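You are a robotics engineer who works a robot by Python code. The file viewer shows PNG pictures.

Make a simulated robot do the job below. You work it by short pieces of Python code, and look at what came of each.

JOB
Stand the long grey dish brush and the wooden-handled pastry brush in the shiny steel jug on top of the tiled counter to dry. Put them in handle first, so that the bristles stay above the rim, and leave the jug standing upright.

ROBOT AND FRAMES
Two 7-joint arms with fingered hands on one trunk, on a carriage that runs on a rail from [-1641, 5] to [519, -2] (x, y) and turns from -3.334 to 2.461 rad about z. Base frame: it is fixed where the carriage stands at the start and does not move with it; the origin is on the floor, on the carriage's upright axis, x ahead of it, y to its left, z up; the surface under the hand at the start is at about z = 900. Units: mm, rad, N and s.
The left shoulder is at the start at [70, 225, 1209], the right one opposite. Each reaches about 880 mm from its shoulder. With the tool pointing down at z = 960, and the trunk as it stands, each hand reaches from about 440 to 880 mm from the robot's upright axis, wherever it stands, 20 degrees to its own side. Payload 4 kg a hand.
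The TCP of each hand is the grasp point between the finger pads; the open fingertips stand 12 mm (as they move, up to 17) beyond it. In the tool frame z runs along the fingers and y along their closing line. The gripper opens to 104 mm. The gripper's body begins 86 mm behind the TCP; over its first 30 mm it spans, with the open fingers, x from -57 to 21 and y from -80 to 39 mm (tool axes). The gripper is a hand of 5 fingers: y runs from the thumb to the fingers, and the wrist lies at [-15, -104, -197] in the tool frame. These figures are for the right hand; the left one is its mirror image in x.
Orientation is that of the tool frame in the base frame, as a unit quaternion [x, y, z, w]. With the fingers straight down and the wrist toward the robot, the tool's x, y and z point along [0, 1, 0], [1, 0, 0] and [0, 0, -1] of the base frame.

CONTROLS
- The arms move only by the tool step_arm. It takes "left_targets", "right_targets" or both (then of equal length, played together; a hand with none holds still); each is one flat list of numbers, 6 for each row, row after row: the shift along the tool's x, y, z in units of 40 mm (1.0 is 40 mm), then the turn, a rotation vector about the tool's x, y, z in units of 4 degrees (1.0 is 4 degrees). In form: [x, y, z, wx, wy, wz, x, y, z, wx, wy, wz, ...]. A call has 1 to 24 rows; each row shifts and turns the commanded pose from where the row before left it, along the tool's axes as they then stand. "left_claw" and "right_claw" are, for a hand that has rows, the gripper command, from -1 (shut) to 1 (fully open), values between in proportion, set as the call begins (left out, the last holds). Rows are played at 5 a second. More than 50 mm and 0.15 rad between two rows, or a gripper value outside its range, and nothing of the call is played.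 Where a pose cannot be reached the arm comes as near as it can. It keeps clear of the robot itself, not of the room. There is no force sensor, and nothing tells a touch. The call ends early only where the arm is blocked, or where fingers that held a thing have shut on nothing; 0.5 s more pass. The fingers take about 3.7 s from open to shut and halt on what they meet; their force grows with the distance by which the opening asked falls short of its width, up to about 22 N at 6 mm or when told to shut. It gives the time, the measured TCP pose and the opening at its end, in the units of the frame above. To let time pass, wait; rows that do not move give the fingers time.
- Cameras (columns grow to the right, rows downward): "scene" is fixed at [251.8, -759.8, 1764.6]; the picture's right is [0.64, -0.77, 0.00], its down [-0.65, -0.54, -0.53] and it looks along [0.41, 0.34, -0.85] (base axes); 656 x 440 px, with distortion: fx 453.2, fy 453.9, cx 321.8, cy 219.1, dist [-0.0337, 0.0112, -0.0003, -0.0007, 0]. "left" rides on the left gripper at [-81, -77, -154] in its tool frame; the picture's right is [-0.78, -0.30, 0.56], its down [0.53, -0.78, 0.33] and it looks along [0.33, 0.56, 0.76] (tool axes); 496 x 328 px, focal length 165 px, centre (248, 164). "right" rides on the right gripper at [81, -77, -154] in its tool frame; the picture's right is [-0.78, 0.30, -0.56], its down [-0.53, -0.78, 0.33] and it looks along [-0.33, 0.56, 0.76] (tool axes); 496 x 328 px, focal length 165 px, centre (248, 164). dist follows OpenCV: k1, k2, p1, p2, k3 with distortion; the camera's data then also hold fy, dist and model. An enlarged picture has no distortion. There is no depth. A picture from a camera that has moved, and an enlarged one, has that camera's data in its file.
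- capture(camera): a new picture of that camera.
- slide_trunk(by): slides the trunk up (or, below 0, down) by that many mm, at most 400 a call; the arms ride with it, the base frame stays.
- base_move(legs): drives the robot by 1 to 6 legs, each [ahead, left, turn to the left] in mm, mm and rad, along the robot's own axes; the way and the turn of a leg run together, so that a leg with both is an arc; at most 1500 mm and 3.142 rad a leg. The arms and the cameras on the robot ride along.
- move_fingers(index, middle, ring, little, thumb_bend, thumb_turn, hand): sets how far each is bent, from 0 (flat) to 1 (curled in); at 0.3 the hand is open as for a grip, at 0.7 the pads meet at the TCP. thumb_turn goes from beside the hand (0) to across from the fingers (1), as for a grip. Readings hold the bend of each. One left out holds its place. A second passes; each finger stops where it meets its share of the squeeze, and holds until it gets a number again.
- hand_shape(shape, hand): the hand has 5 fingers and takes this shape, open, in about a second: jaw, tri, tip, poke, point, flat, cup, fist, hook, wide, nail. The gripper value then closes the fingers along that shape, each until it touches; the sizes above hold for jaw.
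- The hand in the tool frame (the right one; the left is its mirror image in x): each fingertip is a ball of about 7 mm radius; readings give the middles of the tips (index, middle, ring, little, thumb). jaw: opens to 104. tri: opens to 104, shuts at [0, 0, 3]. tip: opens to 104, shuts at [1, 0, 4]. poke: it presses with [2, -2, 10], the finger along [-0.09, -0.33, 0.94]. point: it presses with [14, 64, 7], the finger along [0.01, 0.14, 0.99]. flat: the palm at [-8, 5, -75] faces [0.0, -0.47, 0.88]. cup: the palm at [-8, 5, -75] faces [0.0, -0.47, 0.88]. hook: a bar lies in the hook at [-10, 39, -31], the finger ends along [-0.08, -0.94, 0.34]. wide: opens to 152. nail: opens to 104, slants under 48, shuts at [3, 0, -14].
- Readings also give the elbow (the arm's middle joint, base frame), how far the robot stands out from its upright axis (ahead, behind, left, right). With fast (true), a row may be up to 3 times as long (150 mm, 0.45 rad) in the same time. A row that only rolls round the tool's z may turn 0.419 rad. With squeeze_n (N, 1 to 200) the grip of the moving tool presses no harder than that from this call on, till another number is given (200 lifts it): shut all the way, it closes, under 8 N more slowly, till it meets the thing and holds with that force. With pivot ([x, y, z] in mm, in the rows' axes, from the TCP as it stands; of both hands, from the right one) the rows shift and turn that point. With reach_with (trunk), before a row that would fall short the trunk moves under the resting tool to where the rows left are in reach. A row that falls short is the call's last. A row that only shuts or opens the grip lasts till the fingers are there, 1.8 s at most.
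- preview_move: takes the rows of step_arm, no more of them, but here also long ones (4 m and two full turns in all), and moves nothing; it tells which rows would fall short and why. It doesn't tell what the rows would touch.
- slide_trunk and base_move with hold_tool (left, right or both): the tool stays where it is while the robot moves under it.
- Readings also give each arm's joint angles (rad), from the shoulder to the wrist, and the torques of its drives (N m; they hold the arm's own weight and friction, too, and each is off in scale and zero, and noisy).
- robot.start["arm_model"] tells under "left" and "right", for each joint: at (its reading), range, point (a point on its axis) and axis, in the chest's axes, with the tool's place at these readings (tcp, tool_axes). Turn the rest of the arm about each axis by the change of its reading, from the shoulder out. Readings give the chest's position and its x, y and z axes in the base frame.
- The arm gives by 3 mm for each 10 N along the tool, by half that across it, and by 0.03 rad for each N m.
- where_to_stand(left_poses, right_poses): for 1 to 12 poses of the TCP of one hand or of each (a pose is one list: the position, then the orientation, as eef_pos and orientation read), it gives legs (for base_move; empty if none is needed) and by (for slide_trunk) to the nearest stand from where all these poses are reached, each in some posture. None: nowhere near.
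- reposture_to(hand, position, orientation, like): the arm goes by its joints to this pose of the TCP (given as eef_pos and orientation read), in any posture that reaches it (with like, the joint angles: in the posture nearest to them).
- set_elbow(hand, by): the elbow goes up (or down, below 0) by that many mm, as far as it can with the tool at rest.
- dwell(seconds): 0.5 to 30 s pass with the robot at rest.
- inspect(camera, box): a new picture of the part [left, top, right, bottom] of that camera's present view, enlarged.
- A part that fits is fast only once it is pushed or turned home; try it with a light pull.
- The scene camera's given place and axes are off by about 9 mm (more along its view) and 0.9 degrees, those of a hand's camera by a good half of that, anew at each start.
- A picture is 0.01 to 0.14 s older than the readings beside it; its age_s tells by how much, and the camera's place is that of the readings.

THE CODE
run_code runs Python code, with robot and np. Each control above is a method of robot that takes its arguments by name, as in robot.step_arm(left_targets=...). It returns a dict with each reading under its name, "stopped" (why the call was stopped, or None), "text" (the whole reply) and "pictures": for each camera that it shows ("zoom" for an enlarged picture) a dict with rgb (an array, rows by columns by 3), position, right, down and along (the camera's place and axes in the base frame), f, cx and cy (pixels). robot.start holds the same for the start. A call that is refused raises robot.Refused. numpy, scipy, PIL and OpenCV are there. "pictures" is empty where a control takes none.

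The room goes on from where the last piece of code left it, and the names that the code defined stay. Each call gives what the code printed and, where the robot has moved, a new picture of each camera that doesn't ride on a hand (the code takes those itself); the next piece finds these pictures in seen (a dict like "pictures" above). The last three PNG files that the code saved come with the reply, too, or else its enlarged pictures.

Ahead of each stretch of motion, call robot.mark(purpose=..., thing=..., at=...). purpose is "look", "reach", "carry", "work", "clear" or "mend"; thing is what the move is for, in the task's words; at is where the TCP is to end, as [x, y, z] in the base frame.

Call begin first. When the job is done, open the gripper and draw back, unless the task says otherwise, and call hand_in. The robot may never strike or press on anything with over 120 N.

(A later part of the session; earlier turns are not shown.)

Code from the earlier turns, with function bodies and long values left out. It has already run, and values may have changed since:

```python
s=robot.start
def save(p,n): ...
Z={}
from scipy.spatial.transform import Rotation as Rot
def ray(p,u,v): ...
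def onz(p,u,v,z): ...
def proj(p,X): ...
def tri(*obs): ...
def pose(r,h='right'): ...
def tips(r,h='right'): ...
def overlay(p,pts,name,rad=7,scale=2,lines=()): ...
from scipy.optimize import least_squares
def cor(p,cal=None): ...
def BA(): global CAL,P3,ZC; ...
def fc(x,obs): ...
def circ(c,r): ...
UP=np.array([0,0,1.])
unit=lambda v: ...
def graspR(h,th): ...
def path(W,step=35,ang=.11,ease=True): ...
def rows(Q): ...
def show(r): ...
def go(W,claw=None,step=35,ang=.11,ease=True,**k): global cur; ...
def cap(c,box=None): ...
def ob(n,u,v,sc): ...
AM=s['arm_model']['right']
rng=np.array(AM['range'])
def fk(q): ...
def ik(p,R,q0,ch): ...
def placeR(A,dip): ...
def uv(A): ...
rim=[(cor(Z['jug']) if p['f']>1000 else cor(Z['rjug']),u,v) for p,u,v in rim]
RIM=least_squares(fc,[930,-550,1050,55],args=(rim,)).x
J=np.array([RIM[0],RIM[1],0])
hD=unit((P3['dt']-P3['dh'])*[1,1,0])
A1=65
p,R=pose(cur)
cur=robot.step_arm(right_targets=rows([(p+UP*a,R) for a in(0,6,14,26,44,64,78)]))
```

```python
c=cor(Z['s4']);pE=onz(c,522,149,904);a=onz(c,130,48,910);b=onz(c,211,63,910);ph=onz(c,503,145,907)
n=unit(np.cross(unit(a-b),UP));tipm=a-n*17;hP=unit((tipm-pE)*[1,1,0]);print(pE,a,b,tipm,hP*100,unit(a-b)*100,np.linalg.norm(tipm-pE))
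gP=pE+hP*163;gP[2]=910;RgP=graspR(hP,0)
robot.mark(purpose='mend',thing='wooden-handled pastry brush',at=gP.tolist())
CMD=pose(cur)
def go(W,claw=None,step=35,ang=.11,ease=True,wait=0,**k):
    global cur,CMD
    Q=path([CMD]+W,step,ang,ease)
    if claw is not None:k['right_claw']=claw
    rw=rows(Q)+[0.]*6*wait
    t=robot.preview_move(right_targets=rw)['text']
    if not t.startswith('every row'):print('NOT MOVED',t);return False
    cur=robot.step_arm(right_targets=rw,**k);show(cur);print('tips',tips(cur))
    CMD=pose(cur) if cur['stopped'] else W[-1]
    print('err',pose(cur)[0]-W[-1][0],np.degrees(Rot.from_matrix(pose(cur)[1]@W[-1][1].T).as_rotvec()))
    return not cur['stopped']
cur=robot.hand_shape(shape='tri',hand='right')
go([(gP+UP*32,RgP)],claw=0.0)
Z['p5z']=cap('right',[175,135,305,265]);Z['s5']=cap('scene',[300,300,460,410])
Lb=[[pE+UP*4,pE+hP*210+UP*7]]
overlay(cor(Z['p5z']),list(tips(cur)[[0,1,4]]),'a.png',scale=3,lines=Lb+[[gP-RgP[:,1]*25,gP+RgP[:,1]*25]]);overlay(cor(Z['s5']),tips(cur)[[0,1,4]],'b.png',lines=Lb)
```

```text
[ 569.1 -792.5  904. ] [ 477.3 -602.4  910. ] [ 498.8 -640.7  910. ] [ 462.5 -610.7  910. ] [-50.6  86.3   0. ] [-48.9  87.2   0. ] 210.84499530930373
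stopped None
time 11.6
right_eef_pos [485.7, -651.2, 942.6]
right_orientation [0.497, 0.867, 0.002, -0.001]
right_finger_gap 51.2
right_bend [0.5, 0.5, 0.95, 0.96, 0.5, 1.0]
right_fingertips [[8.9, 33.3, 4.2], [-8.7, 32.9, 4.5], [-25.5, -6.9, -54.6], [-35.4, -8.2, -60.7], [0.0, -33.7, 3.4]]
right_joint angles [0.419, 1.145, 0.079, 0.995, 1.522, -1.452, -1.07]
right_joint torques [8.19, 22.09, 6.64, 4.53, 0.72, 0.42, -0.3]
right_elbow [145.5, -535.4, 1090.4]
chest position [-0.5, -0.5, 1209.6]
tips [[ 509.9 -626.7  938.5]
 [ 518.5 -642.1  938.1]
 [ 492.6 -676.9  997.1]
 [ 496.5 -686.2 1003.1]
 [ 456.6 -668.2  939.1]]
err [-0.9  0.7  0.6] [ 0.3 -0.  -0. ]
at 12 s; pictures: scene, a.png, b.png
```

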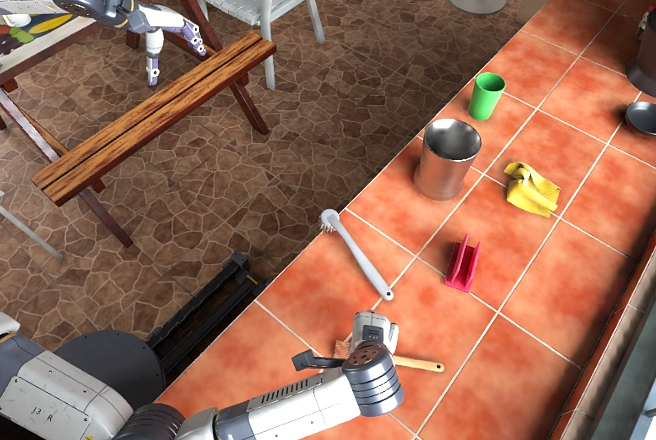

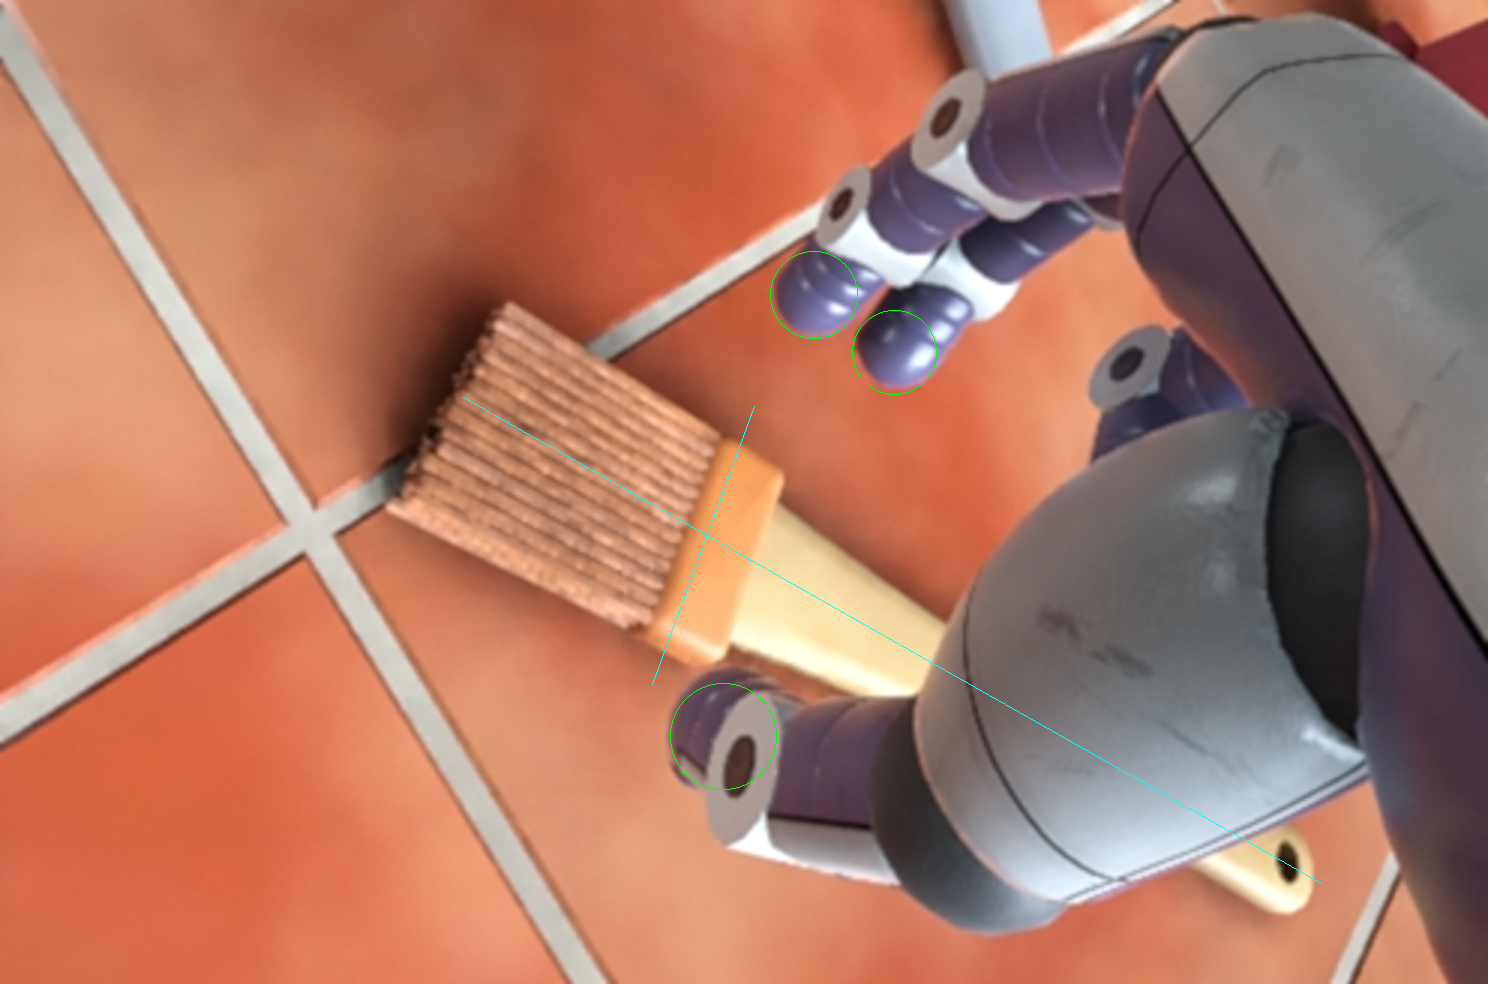

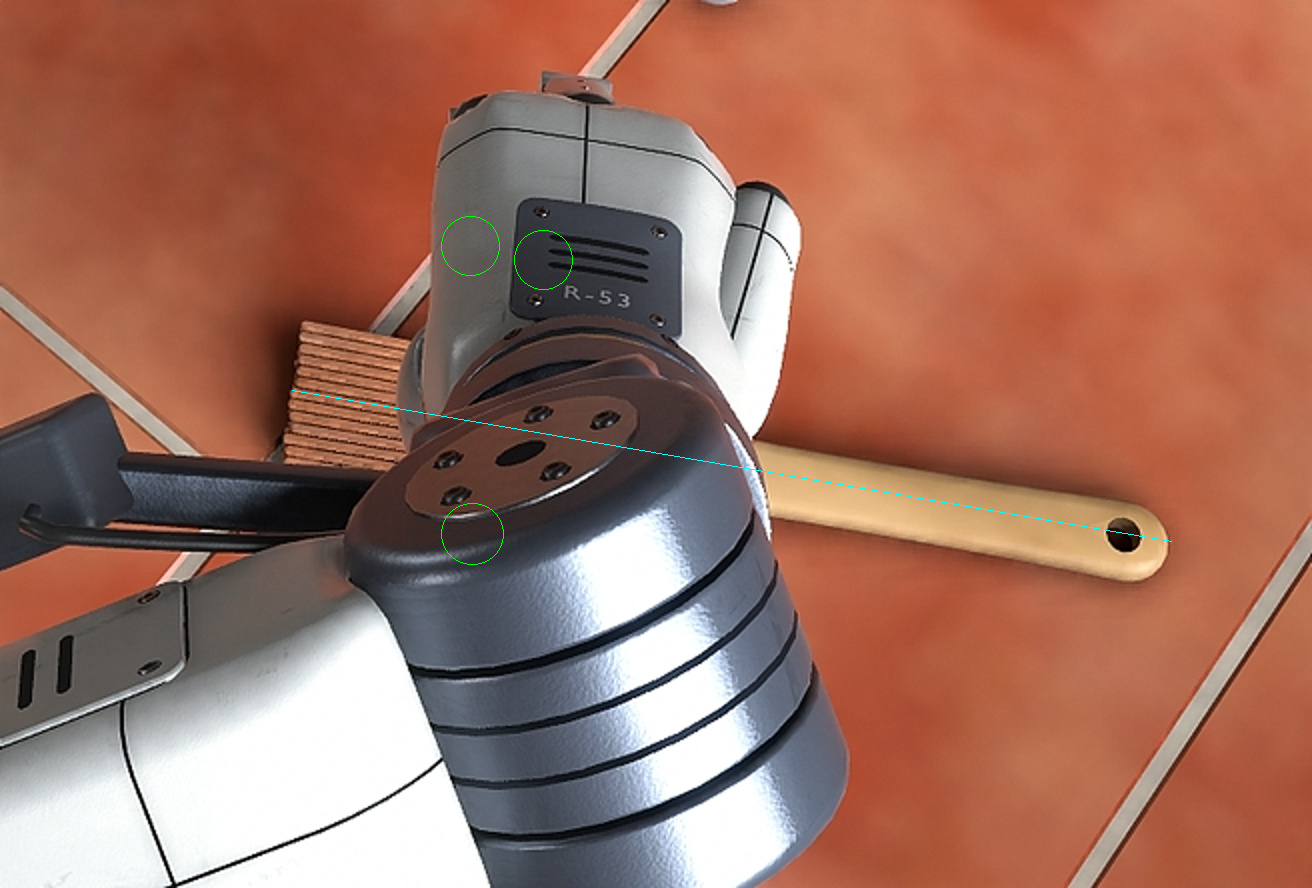

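```python
gP=pE+hP*166-RgP[:,1]*.5;gP[2]=909.3;RgP=graspR(hP,0)@Rot.from_rotvec([np.radians(-1),0,0]).as_matrix()
robot.mark(purpose='mend',thing='wooden-handled pastry brush',at=gP.tolist())
go([(gP,RgP)],step=9)
Z['p6z']=cap('right',[195,140,305,250])
overlay(cor(Z['p6z']),list(tips(cur)[[0,1,4]]),'a.png',scale=3)
```

```text
stopped None
time 13.1
right_eef_pos [484.0, -650.2, 911.9]
right_orientation [0.497, 0.868, 0.005, 0.001]
right_finger_gap 52.0
right_bend [0.5, 0.5, 0.95, 0.96, 0.5, 1.0]
right_fingertips [[8.9, 33.3, 4.2], [-8.7, 32.9, 4.5], [-25.5, -6.9, -54.6], [-35.4, -8.2, -60.7], [0.0, -34.0, 3.2]]
right_joint angles [0.367, 1.112, 0.101, 0.977, 1.522, -1.407, -1.114]
right_joint torques [7.3, 19.31, 4.71, 3.79, 0.38, 0.21, -0.21]
right_elbow [141.2, -530.5, 1077.2]
chest position [-0.7, 0.5, 1208.8]
tips [[ 508.2 -625.6  908.1]
 [ 516.8 -641.   907.7]
 [ 490.6 -676.1  966.3]
 [ 494.4 -685.3  972.4]
 [ 454.7 -667.4  908.4]]
err [-0.7 -0.7  2.6] [-0.1  0.5  0. ]
at 13 s; pictures: scene, a.png
```

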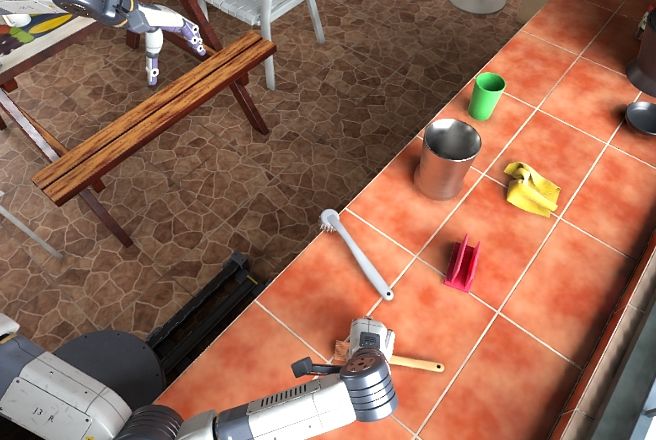

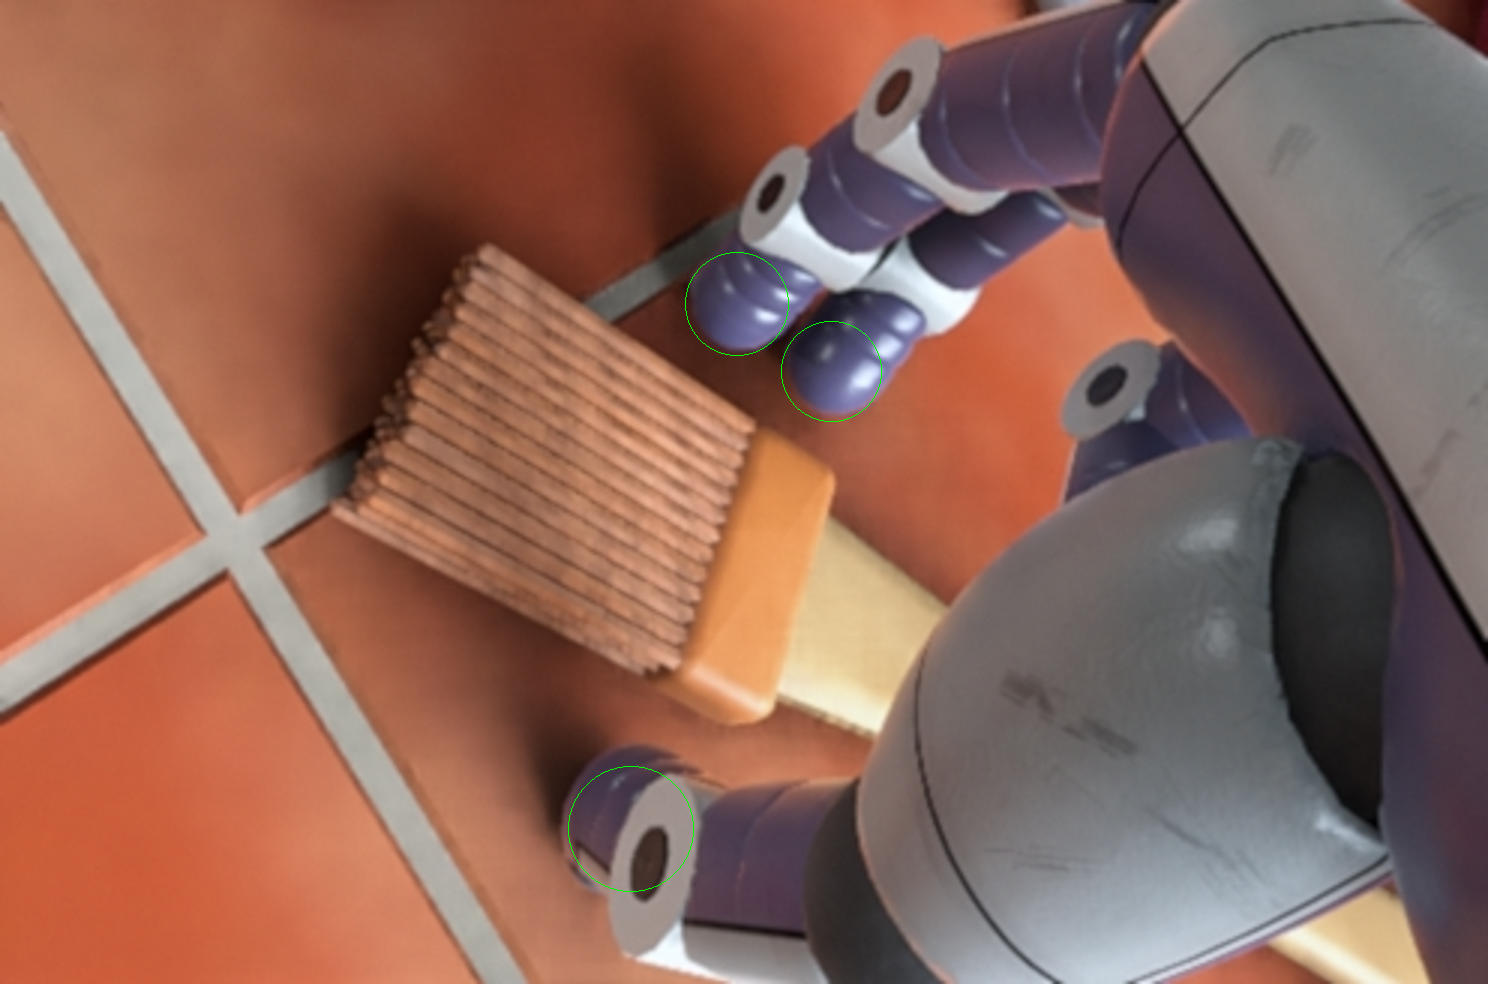

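```python
cur=robot.step_arm(right_targets=[0.]*6,right_claw=-1,squeeze_n=6);show(cur);print(tips(cur))
Z['p7z']=cap('right',[195,140,305,250])
overlay(cor(Z['p7z']),list(tips(cur)[[0,1,4]]),'a.png',scale=3)
```

```text
stopped None
time 15.1
right_eef_pos [484.4, -649.3, 912.7]
right_orientation [0.497, 0.868, 0.007, 0.003]
right_finger_gap 27.8
right_bend [0.61, 0.61, 0.98, 1.0, 0.55, 1.0]
right_fingertips [[7.3, 18.5, 3.7], [-9.0, 18.9, 4.0], [-25.2, -7.0, -60.0], [-35.8, -7.8, -65.7], [0.6, -28.0, 2.5]]
right_joint angles [0.36, 1.112, 0.106, 0.981, 1.525, -1.405, -1.114]
right_joint torques [6.61, 18.35, 5.47, 3.95, 0.72, 0.36, -0.31]
right_elbow [141.0, -533.7, 1075.0]
chest position [-1.0, 0.4, 1208.7]
[[ 496.7 -633.6  909.3]
 [ 505.3 -647.5  909. ]
 [ 490.4 -675.1  972.5]
 [ 495.  -684.7  978.2]
 [ 460.  -662.9  909.8]]
at 15 s; pictures: scene, a.png
```

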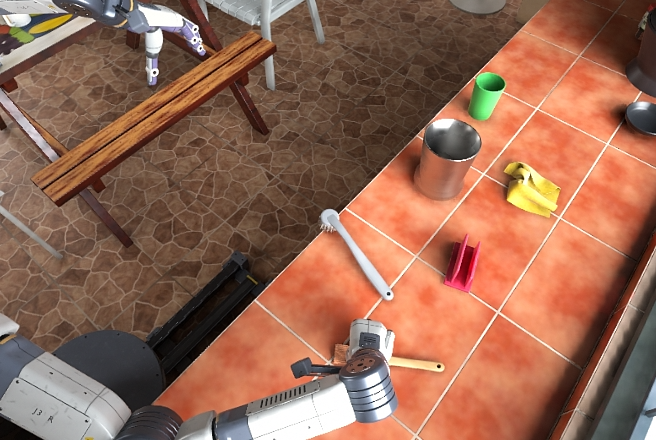

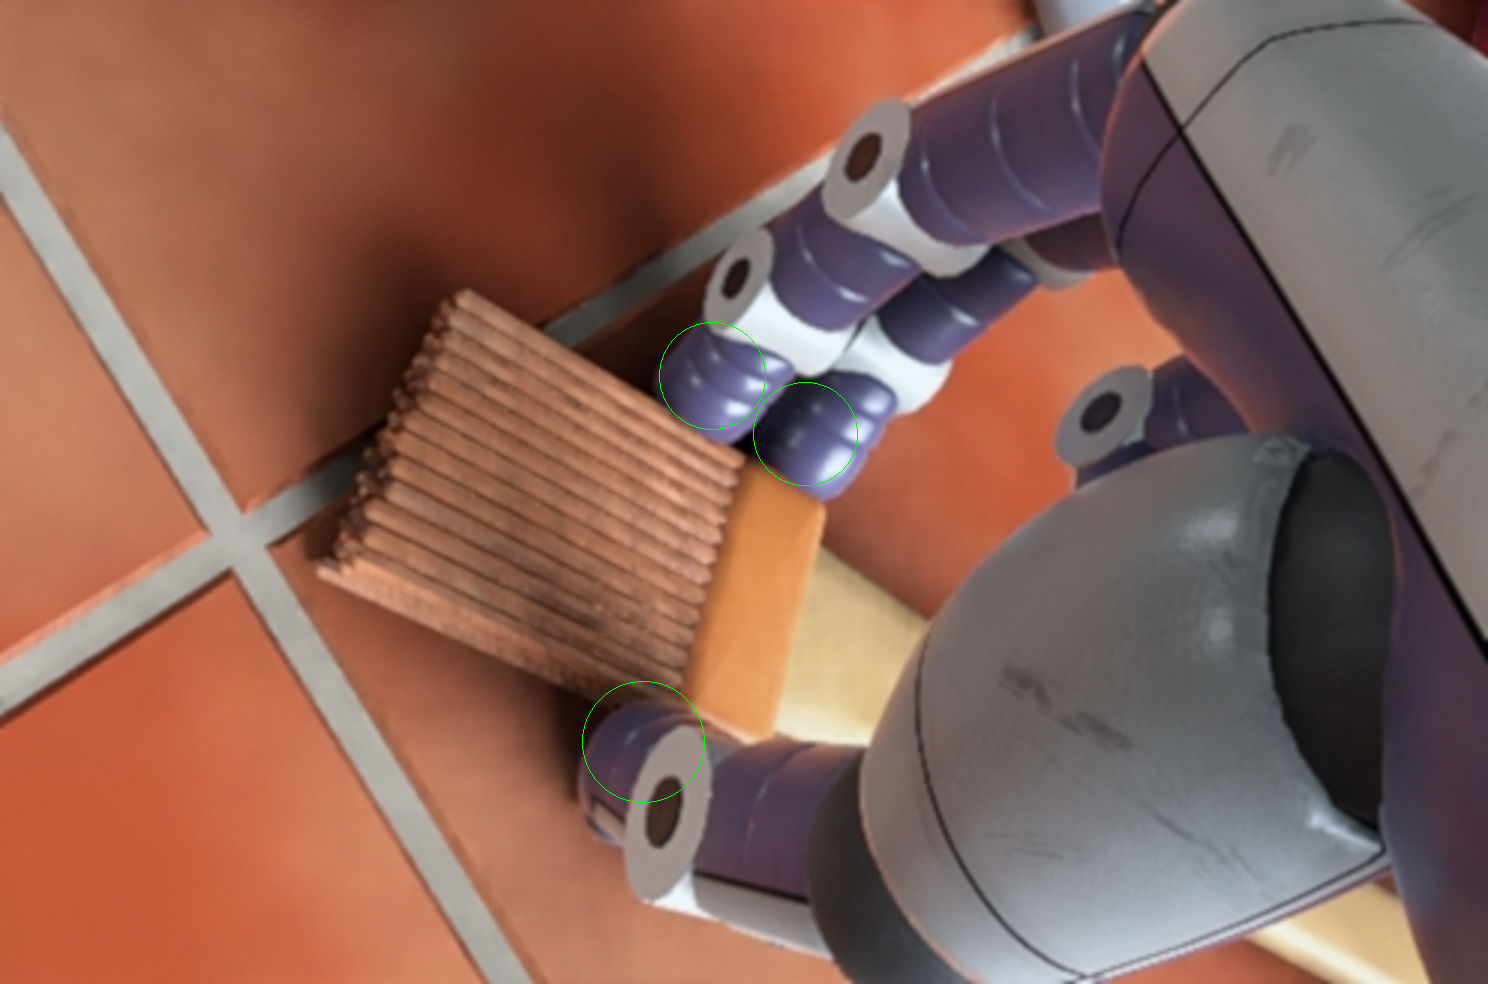

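```python
r=robot.inspect(camera='right',box=[215,160,285,245]);print(r['text'])
Z['p8z']=r['pictures']['zoom'];Z['p8z']['cam']='right'
overlay(cor(Z['p8z']),[],'a.png',scale=3)
```

```text
3.86 times; it has an f, cx and cy of its own
at 15 s; pictures: a.png
```

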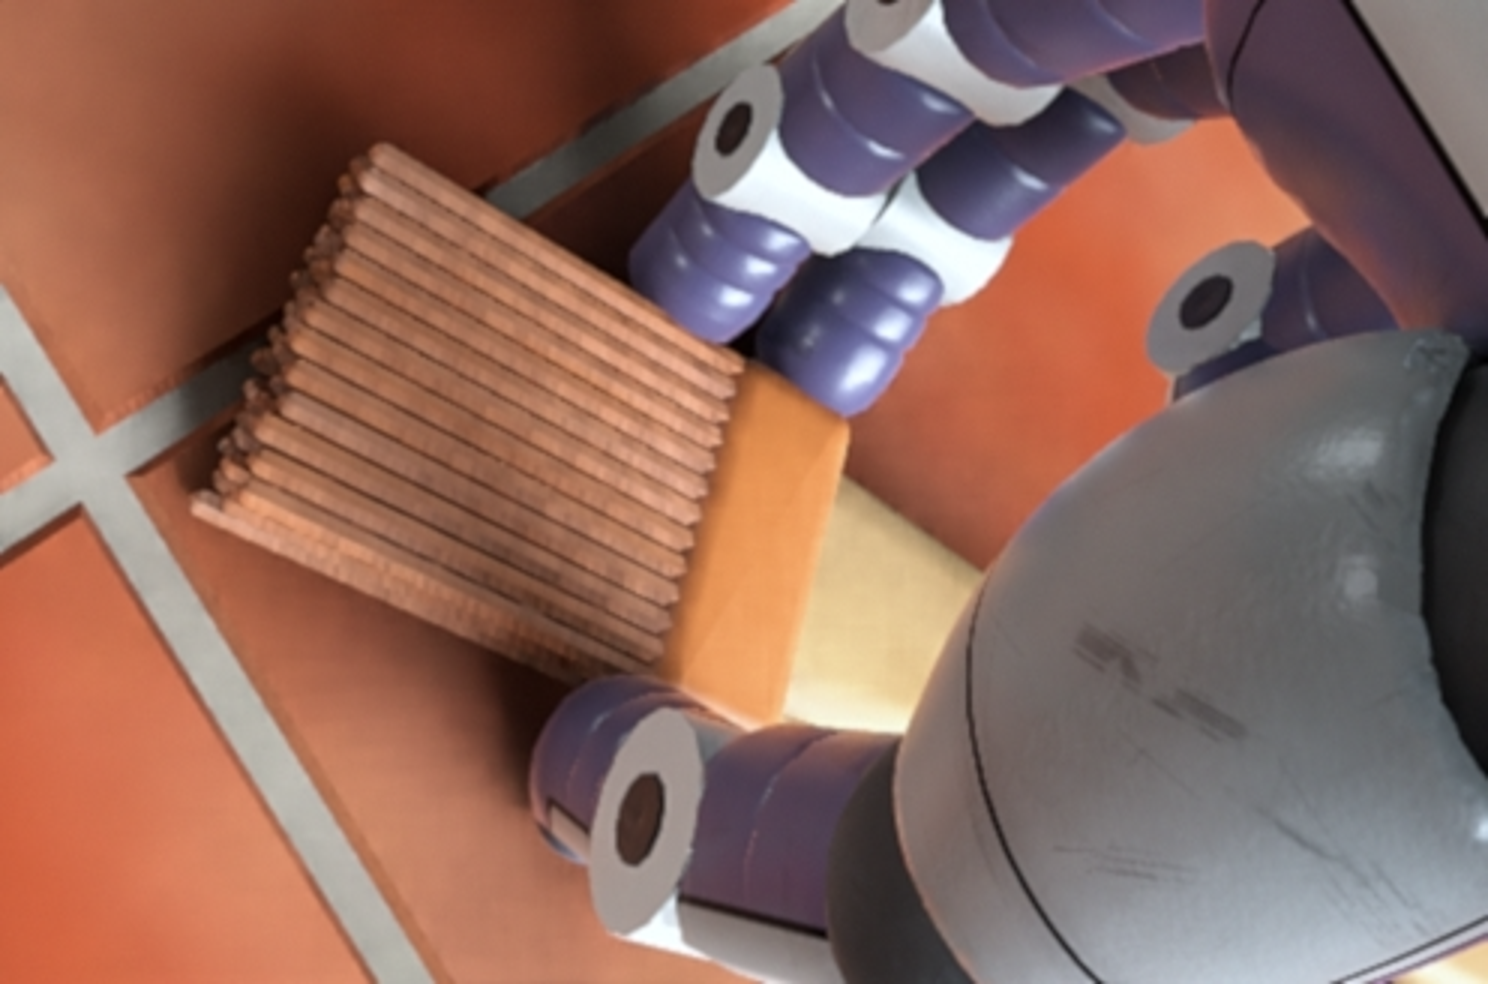

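```python
r7=cur
robot.mark(purpose='carry',thing='wooden-handled pastry brush',at=(J+uv(A1)*55+UP*1080).tolist())
p,R=CMD
cur=robot.step_arm(right_targets=rows([(p+UP*a,R) for a in(0,3,7,13,21,29)]));show(cur);CMD=(p+UP*29,R) if not cur['stopped'] else pose(cur)
Z['p9z']=cap('right',[195,140,305,250]);Z['s9']=cap('scene',[300,300,460,410])
overlay(cor(Z['p9z']),list(tips(cur)[[0,1,4]]),'a.png',scale=3);overlay(cor(Z['s9']),[],'b.png',scale=1)
```

```text
stopped None
time 16.5
right_eef_pos [483.3, -650.4, 939.6]
right_orientation [0.497, 0.868, 0.009, 0.003]
right_finger_gap 27.3
right_bend [0.61, 0.6, 1.0, 1.0, 0.56, 1.0]
right_fingertips [[7.3, 18.5, 3.7], [-9.0, 18.9, 4.0], [-24.9, -5.0, -65.7], [-36.8, -4.8, -71.9], [0.6, -28.0, 2.5]]
right_joint angles [0.375, 1.141, 0.117, 1.012, 1.534, -1.442, -1.072]
right_joint torques [8.4, 21.64, 6.71, 4.6, 0.8, 0.3, -0.22]
right_elbow [139.1, -535.0, 1087.9]
chest position [-0.5, -0.0, 1208.7]
at 16 s; pictures: scene, a.png, b.png
```

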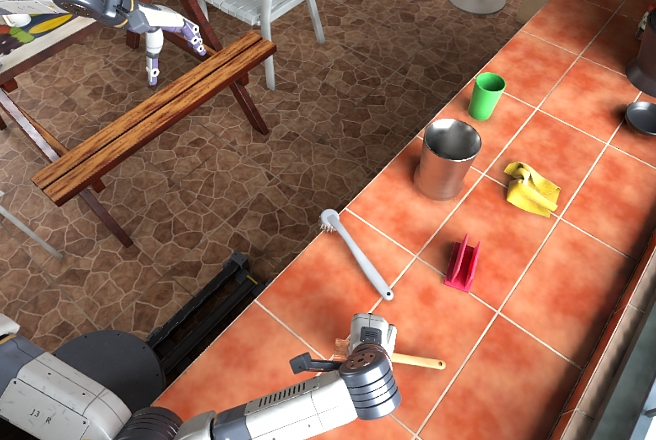

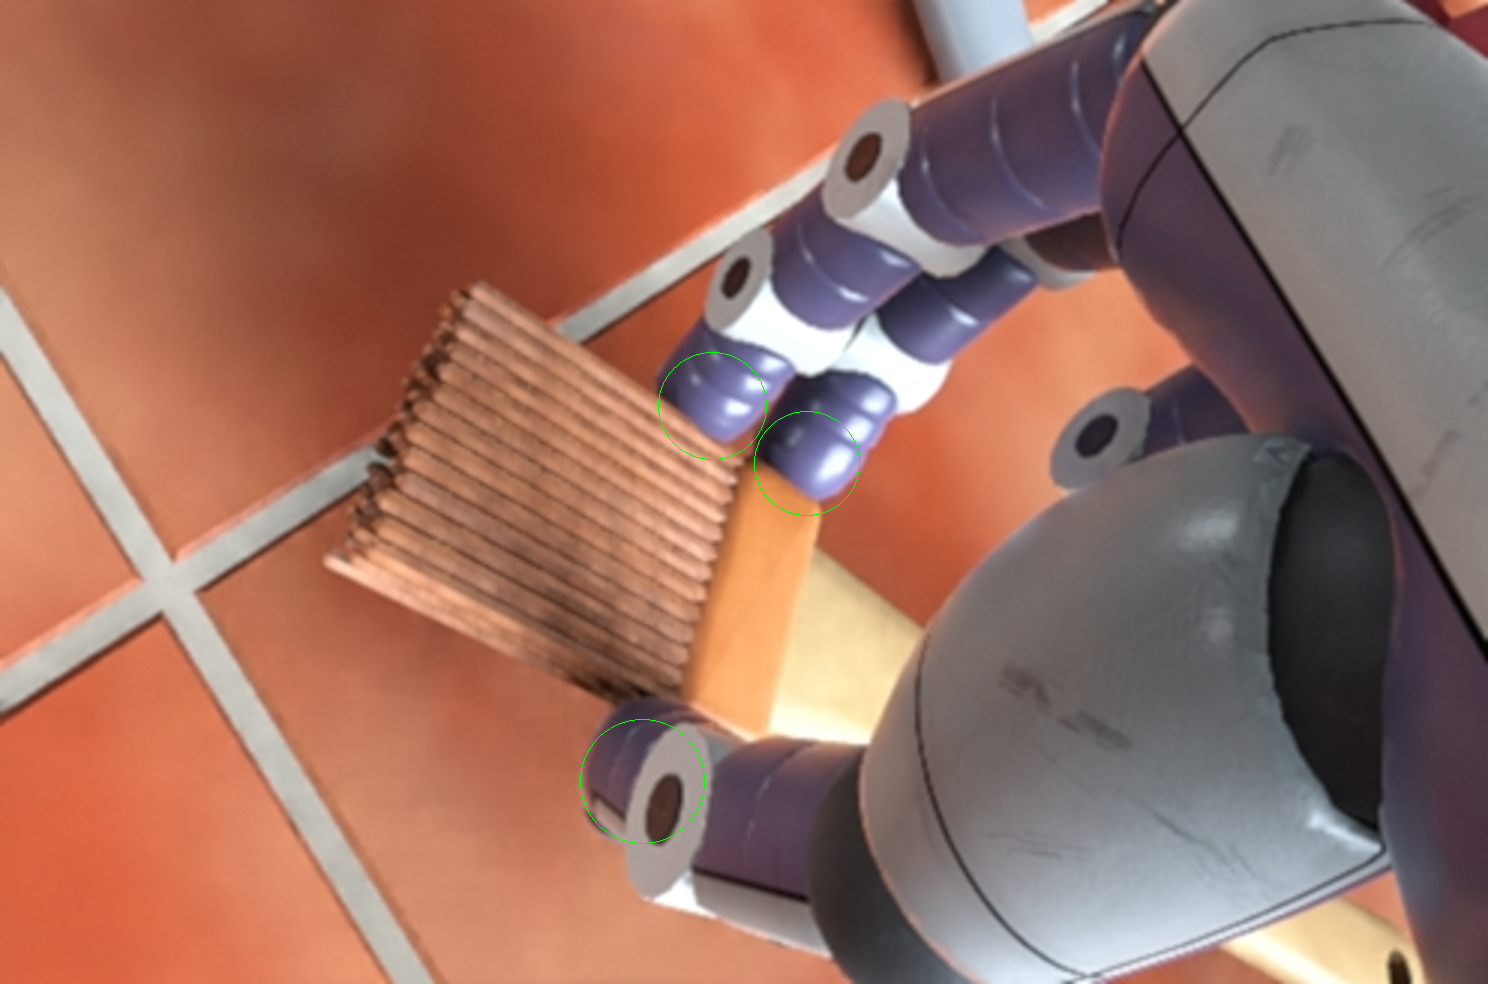

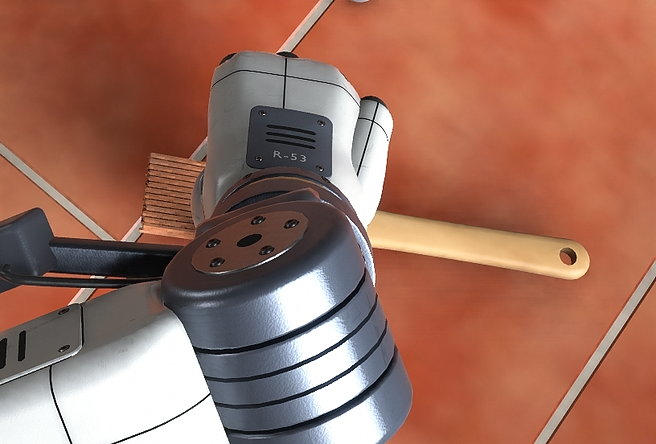

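```python
A1=55
def mixR(A,B,f):return A@Rot.from_rotvec(Rot.from_matrix(A.T@B).as_rotvec()*f).as_matrix()
robot.mark(purpose='carry',thing='wooden-handled pastry brush',at=(J+uv(A1)*55+UP*1080).tolist())
Rc=placeR(A1+3,16)
go([(np.array([502,-638,1025.]),mixR(CMD[1],Rc,.2)),(np.array([625,-545,1140.]),Rc)],step=28,ang=.11)
Z['p10']=cap('right');Z['p10z']=cap('right',[195,140,305,250]);Z['s10']=cap('scene',[190,150,400,320])
overlay(cor(Z['p10z']),list(tips(cur)[[0,1,4]]),'a.png',scale=3);overlay(cor(Z['s10']),[],'b.png',scale=2);overlay(cor(Z['p10']),[],'c.png')
```

```text
stopped None
time 20.3
right_eef_pos [624.6, -544.5, 1141.2]
right_orientation [0.696, 0.387, 0.528, -0.294]
right_finger_gap 27.1
right_bend [0.61, 0.61, 1.0, 1.0, 0.56, 1.0]
right_fingertips [[7.3, 18.5, 3.7], [-7.5, 19.2, 3.9], [-24.7, -3.8, -65.4], [-36.8, -4.8, -71.9], [0.6, -28.0, 2.5]]
right_joint angles [0.513, 0.941, 0.284, 1.23, 1.635, -1.077, 0.545]
right_joint torques [10.05, 17.61, 5.89, 6.44, 0.91, 0.81, -0.29]
right_elbow [183.4, -502.2, 1046.8]
chest position [0.4, 0.3, 1208.3]
tips [[ 643.2 -549.6 1147.2]
 [ 641.8 -553.1 1132.9]
 [ 584.6 -601.7 1135. ]
 [ 578.8 -609.2 1125.1]
 [ 602.2 -527.6 1141.1]]
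err [-0.4  0.5  1.2] [ 0.3 -0.2  0.2]
at 20 s; pictures: scene, a.png, b.png, c.png
```

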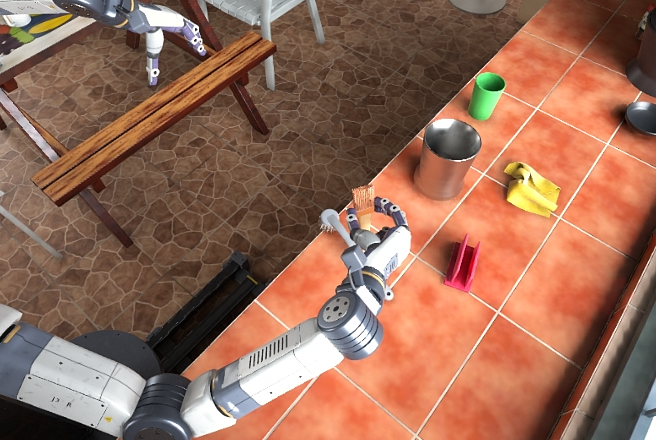

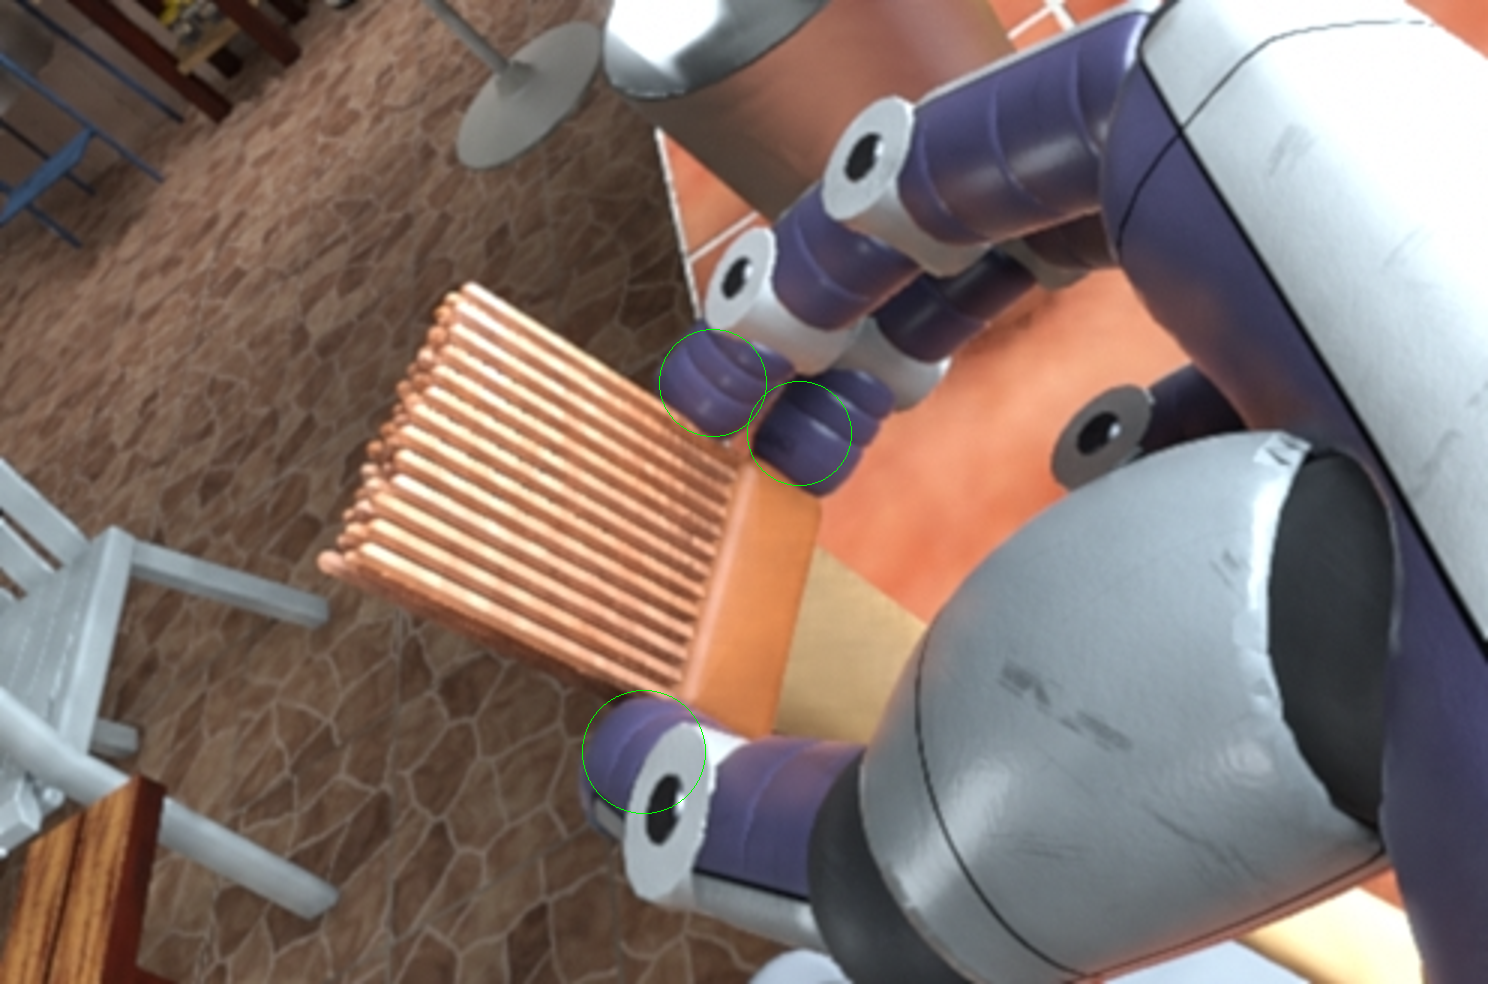

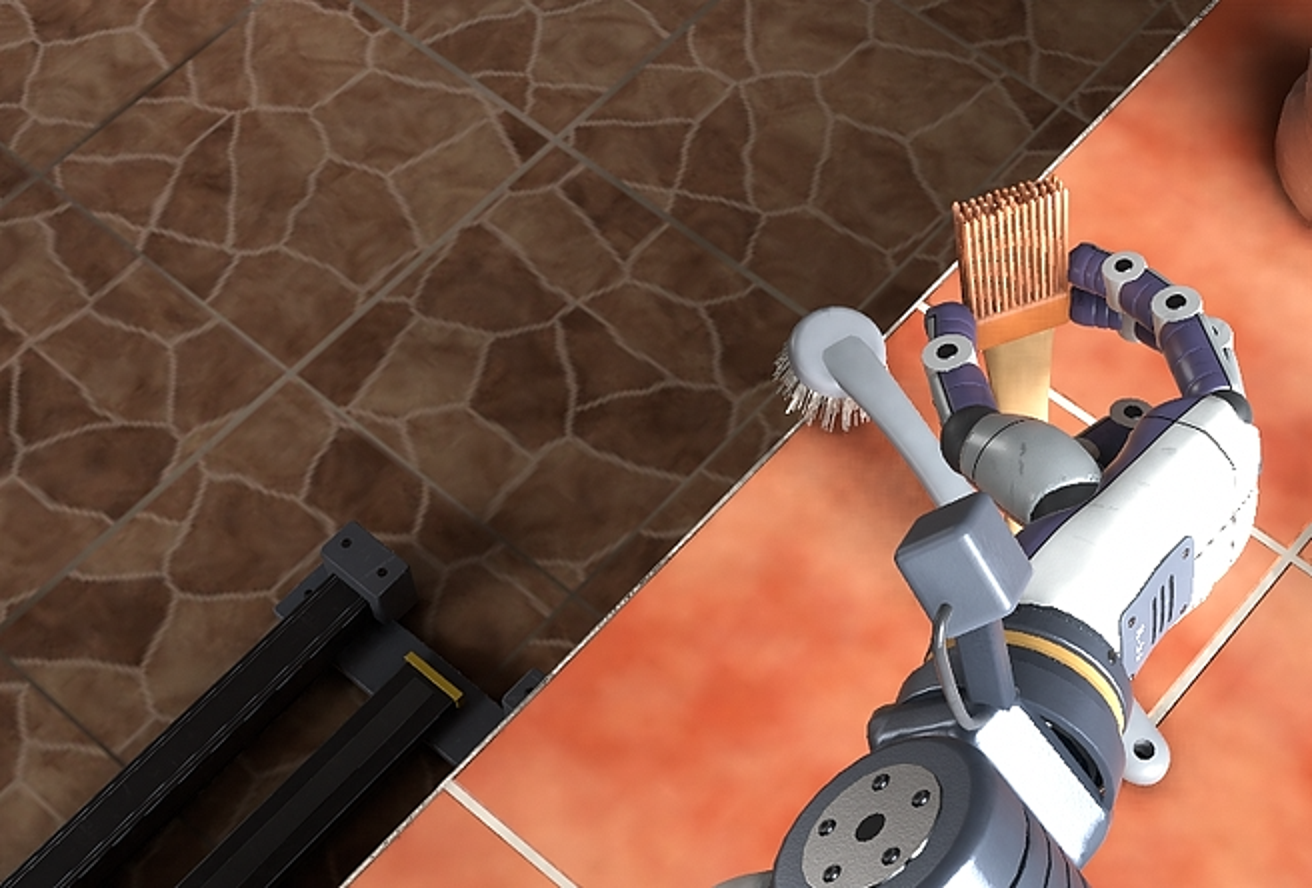

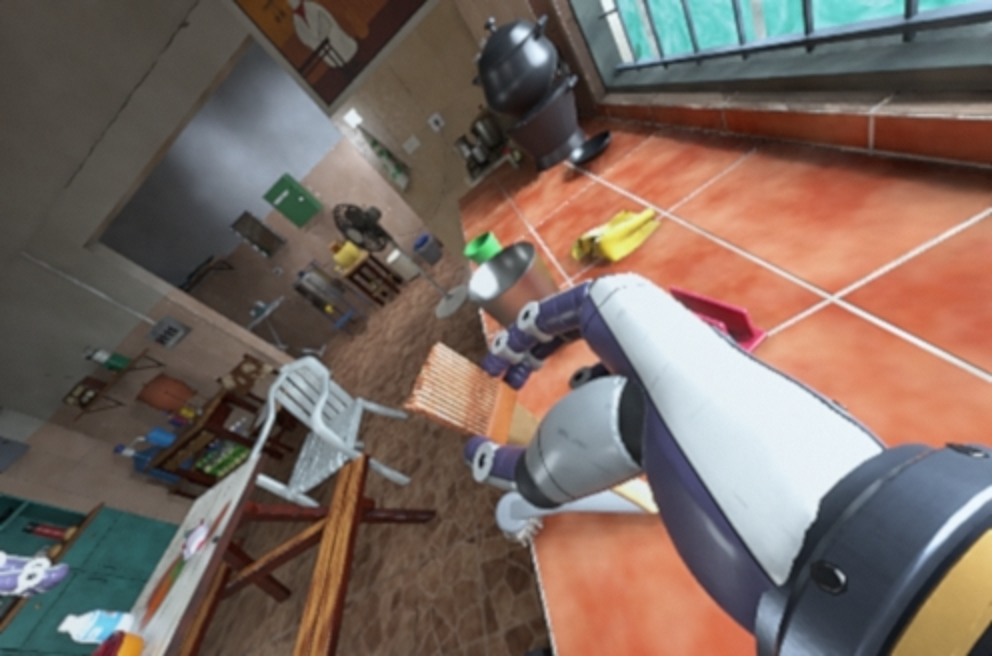

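```python
r10=cur
Z['l10']=cap('left');Z['p10h']=cap('right',[295,220,355,275])
cur=robot.slide_trunk(by=112);show(cur)
if not cur['stopped'] and cur['right_finger_gap']>24:
    cur=robot.base_move(legs=[[305,0,0]]);show(cur);print(cur['robot x, y, heading'])
CMD=pose(cur)
Z['l11']=cap('left');Z['p11']=cap('right');Z['p11z']=cap('right',[195,130,385,300])
L=[circ(RIM[:3],RIM[3])]
overlay(cor(Z['l10']),[],'a.png');overlay(cor(Z['l11']),[],'b.png',lines=L);overlay(cor(Z['p11z']),[],'c.png',scale=3,lines=L)
```

```text
stopped None
time 22.3
right_eef_pos [625.0, -544.1, 1250.7]
right_orientation [0.698, 0.387, 0.526, -0.294]
right_finger_gap 27.7
right_bend [0.61, 0.61, 1.0, 1.0, 0.56, 1.0]
right_fingertips [[9.4, 17.8, 3.8], [-9.4, 18.2, 3.6], [-24.7, -3.8, -65.4], [-36.8, -4.8, -71.9], [0.6, -28.0, 2.5]]
right_joint angles [0.51, 0.951, 0.274, 1.23, 1.642, -1.072, 0.546]
right_joint torques [10.69, 18.72, 5.29, 6.38, 0.84, 0.68, -0.33]
right_elbow [181.9, -504.9, 1163.8]
chest position [-0.1, -0.2, 1321.0]
stopped None
time 25.1
right_eef_pos [924.1, -542.7, 1253.0]
right_orientation [0.698, 0.388, 0.526, -0.294]
right_finger_gap 27.9
right_bend [0.61, 0.61, 1.0, 1.0, 0.55, 1.0]
right_fingertips [[9.4, 17.8, 3.8], [-9.4, 18.2, 3.6], [-24.7, -3.8, -65.4], [-36.8, -4.8, -71.9], [-0.9, -27.9, 2.7]]
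right_joint angles [0.513, 0.951, 0.271, 1.229, 1.642, -1.073, 0.545]
right_joint torques [10.19, 18.04, 5.62, 6.31, 0.84, 0.7, -0.28]
right_elbow [484.5, -507.0, 1160.1]
chest position [299.1, -1.4, 1319.1]
[295.8, -2.6, -0.001]
at 25 s; pictures: scene, a.png, b.png, c.png
```

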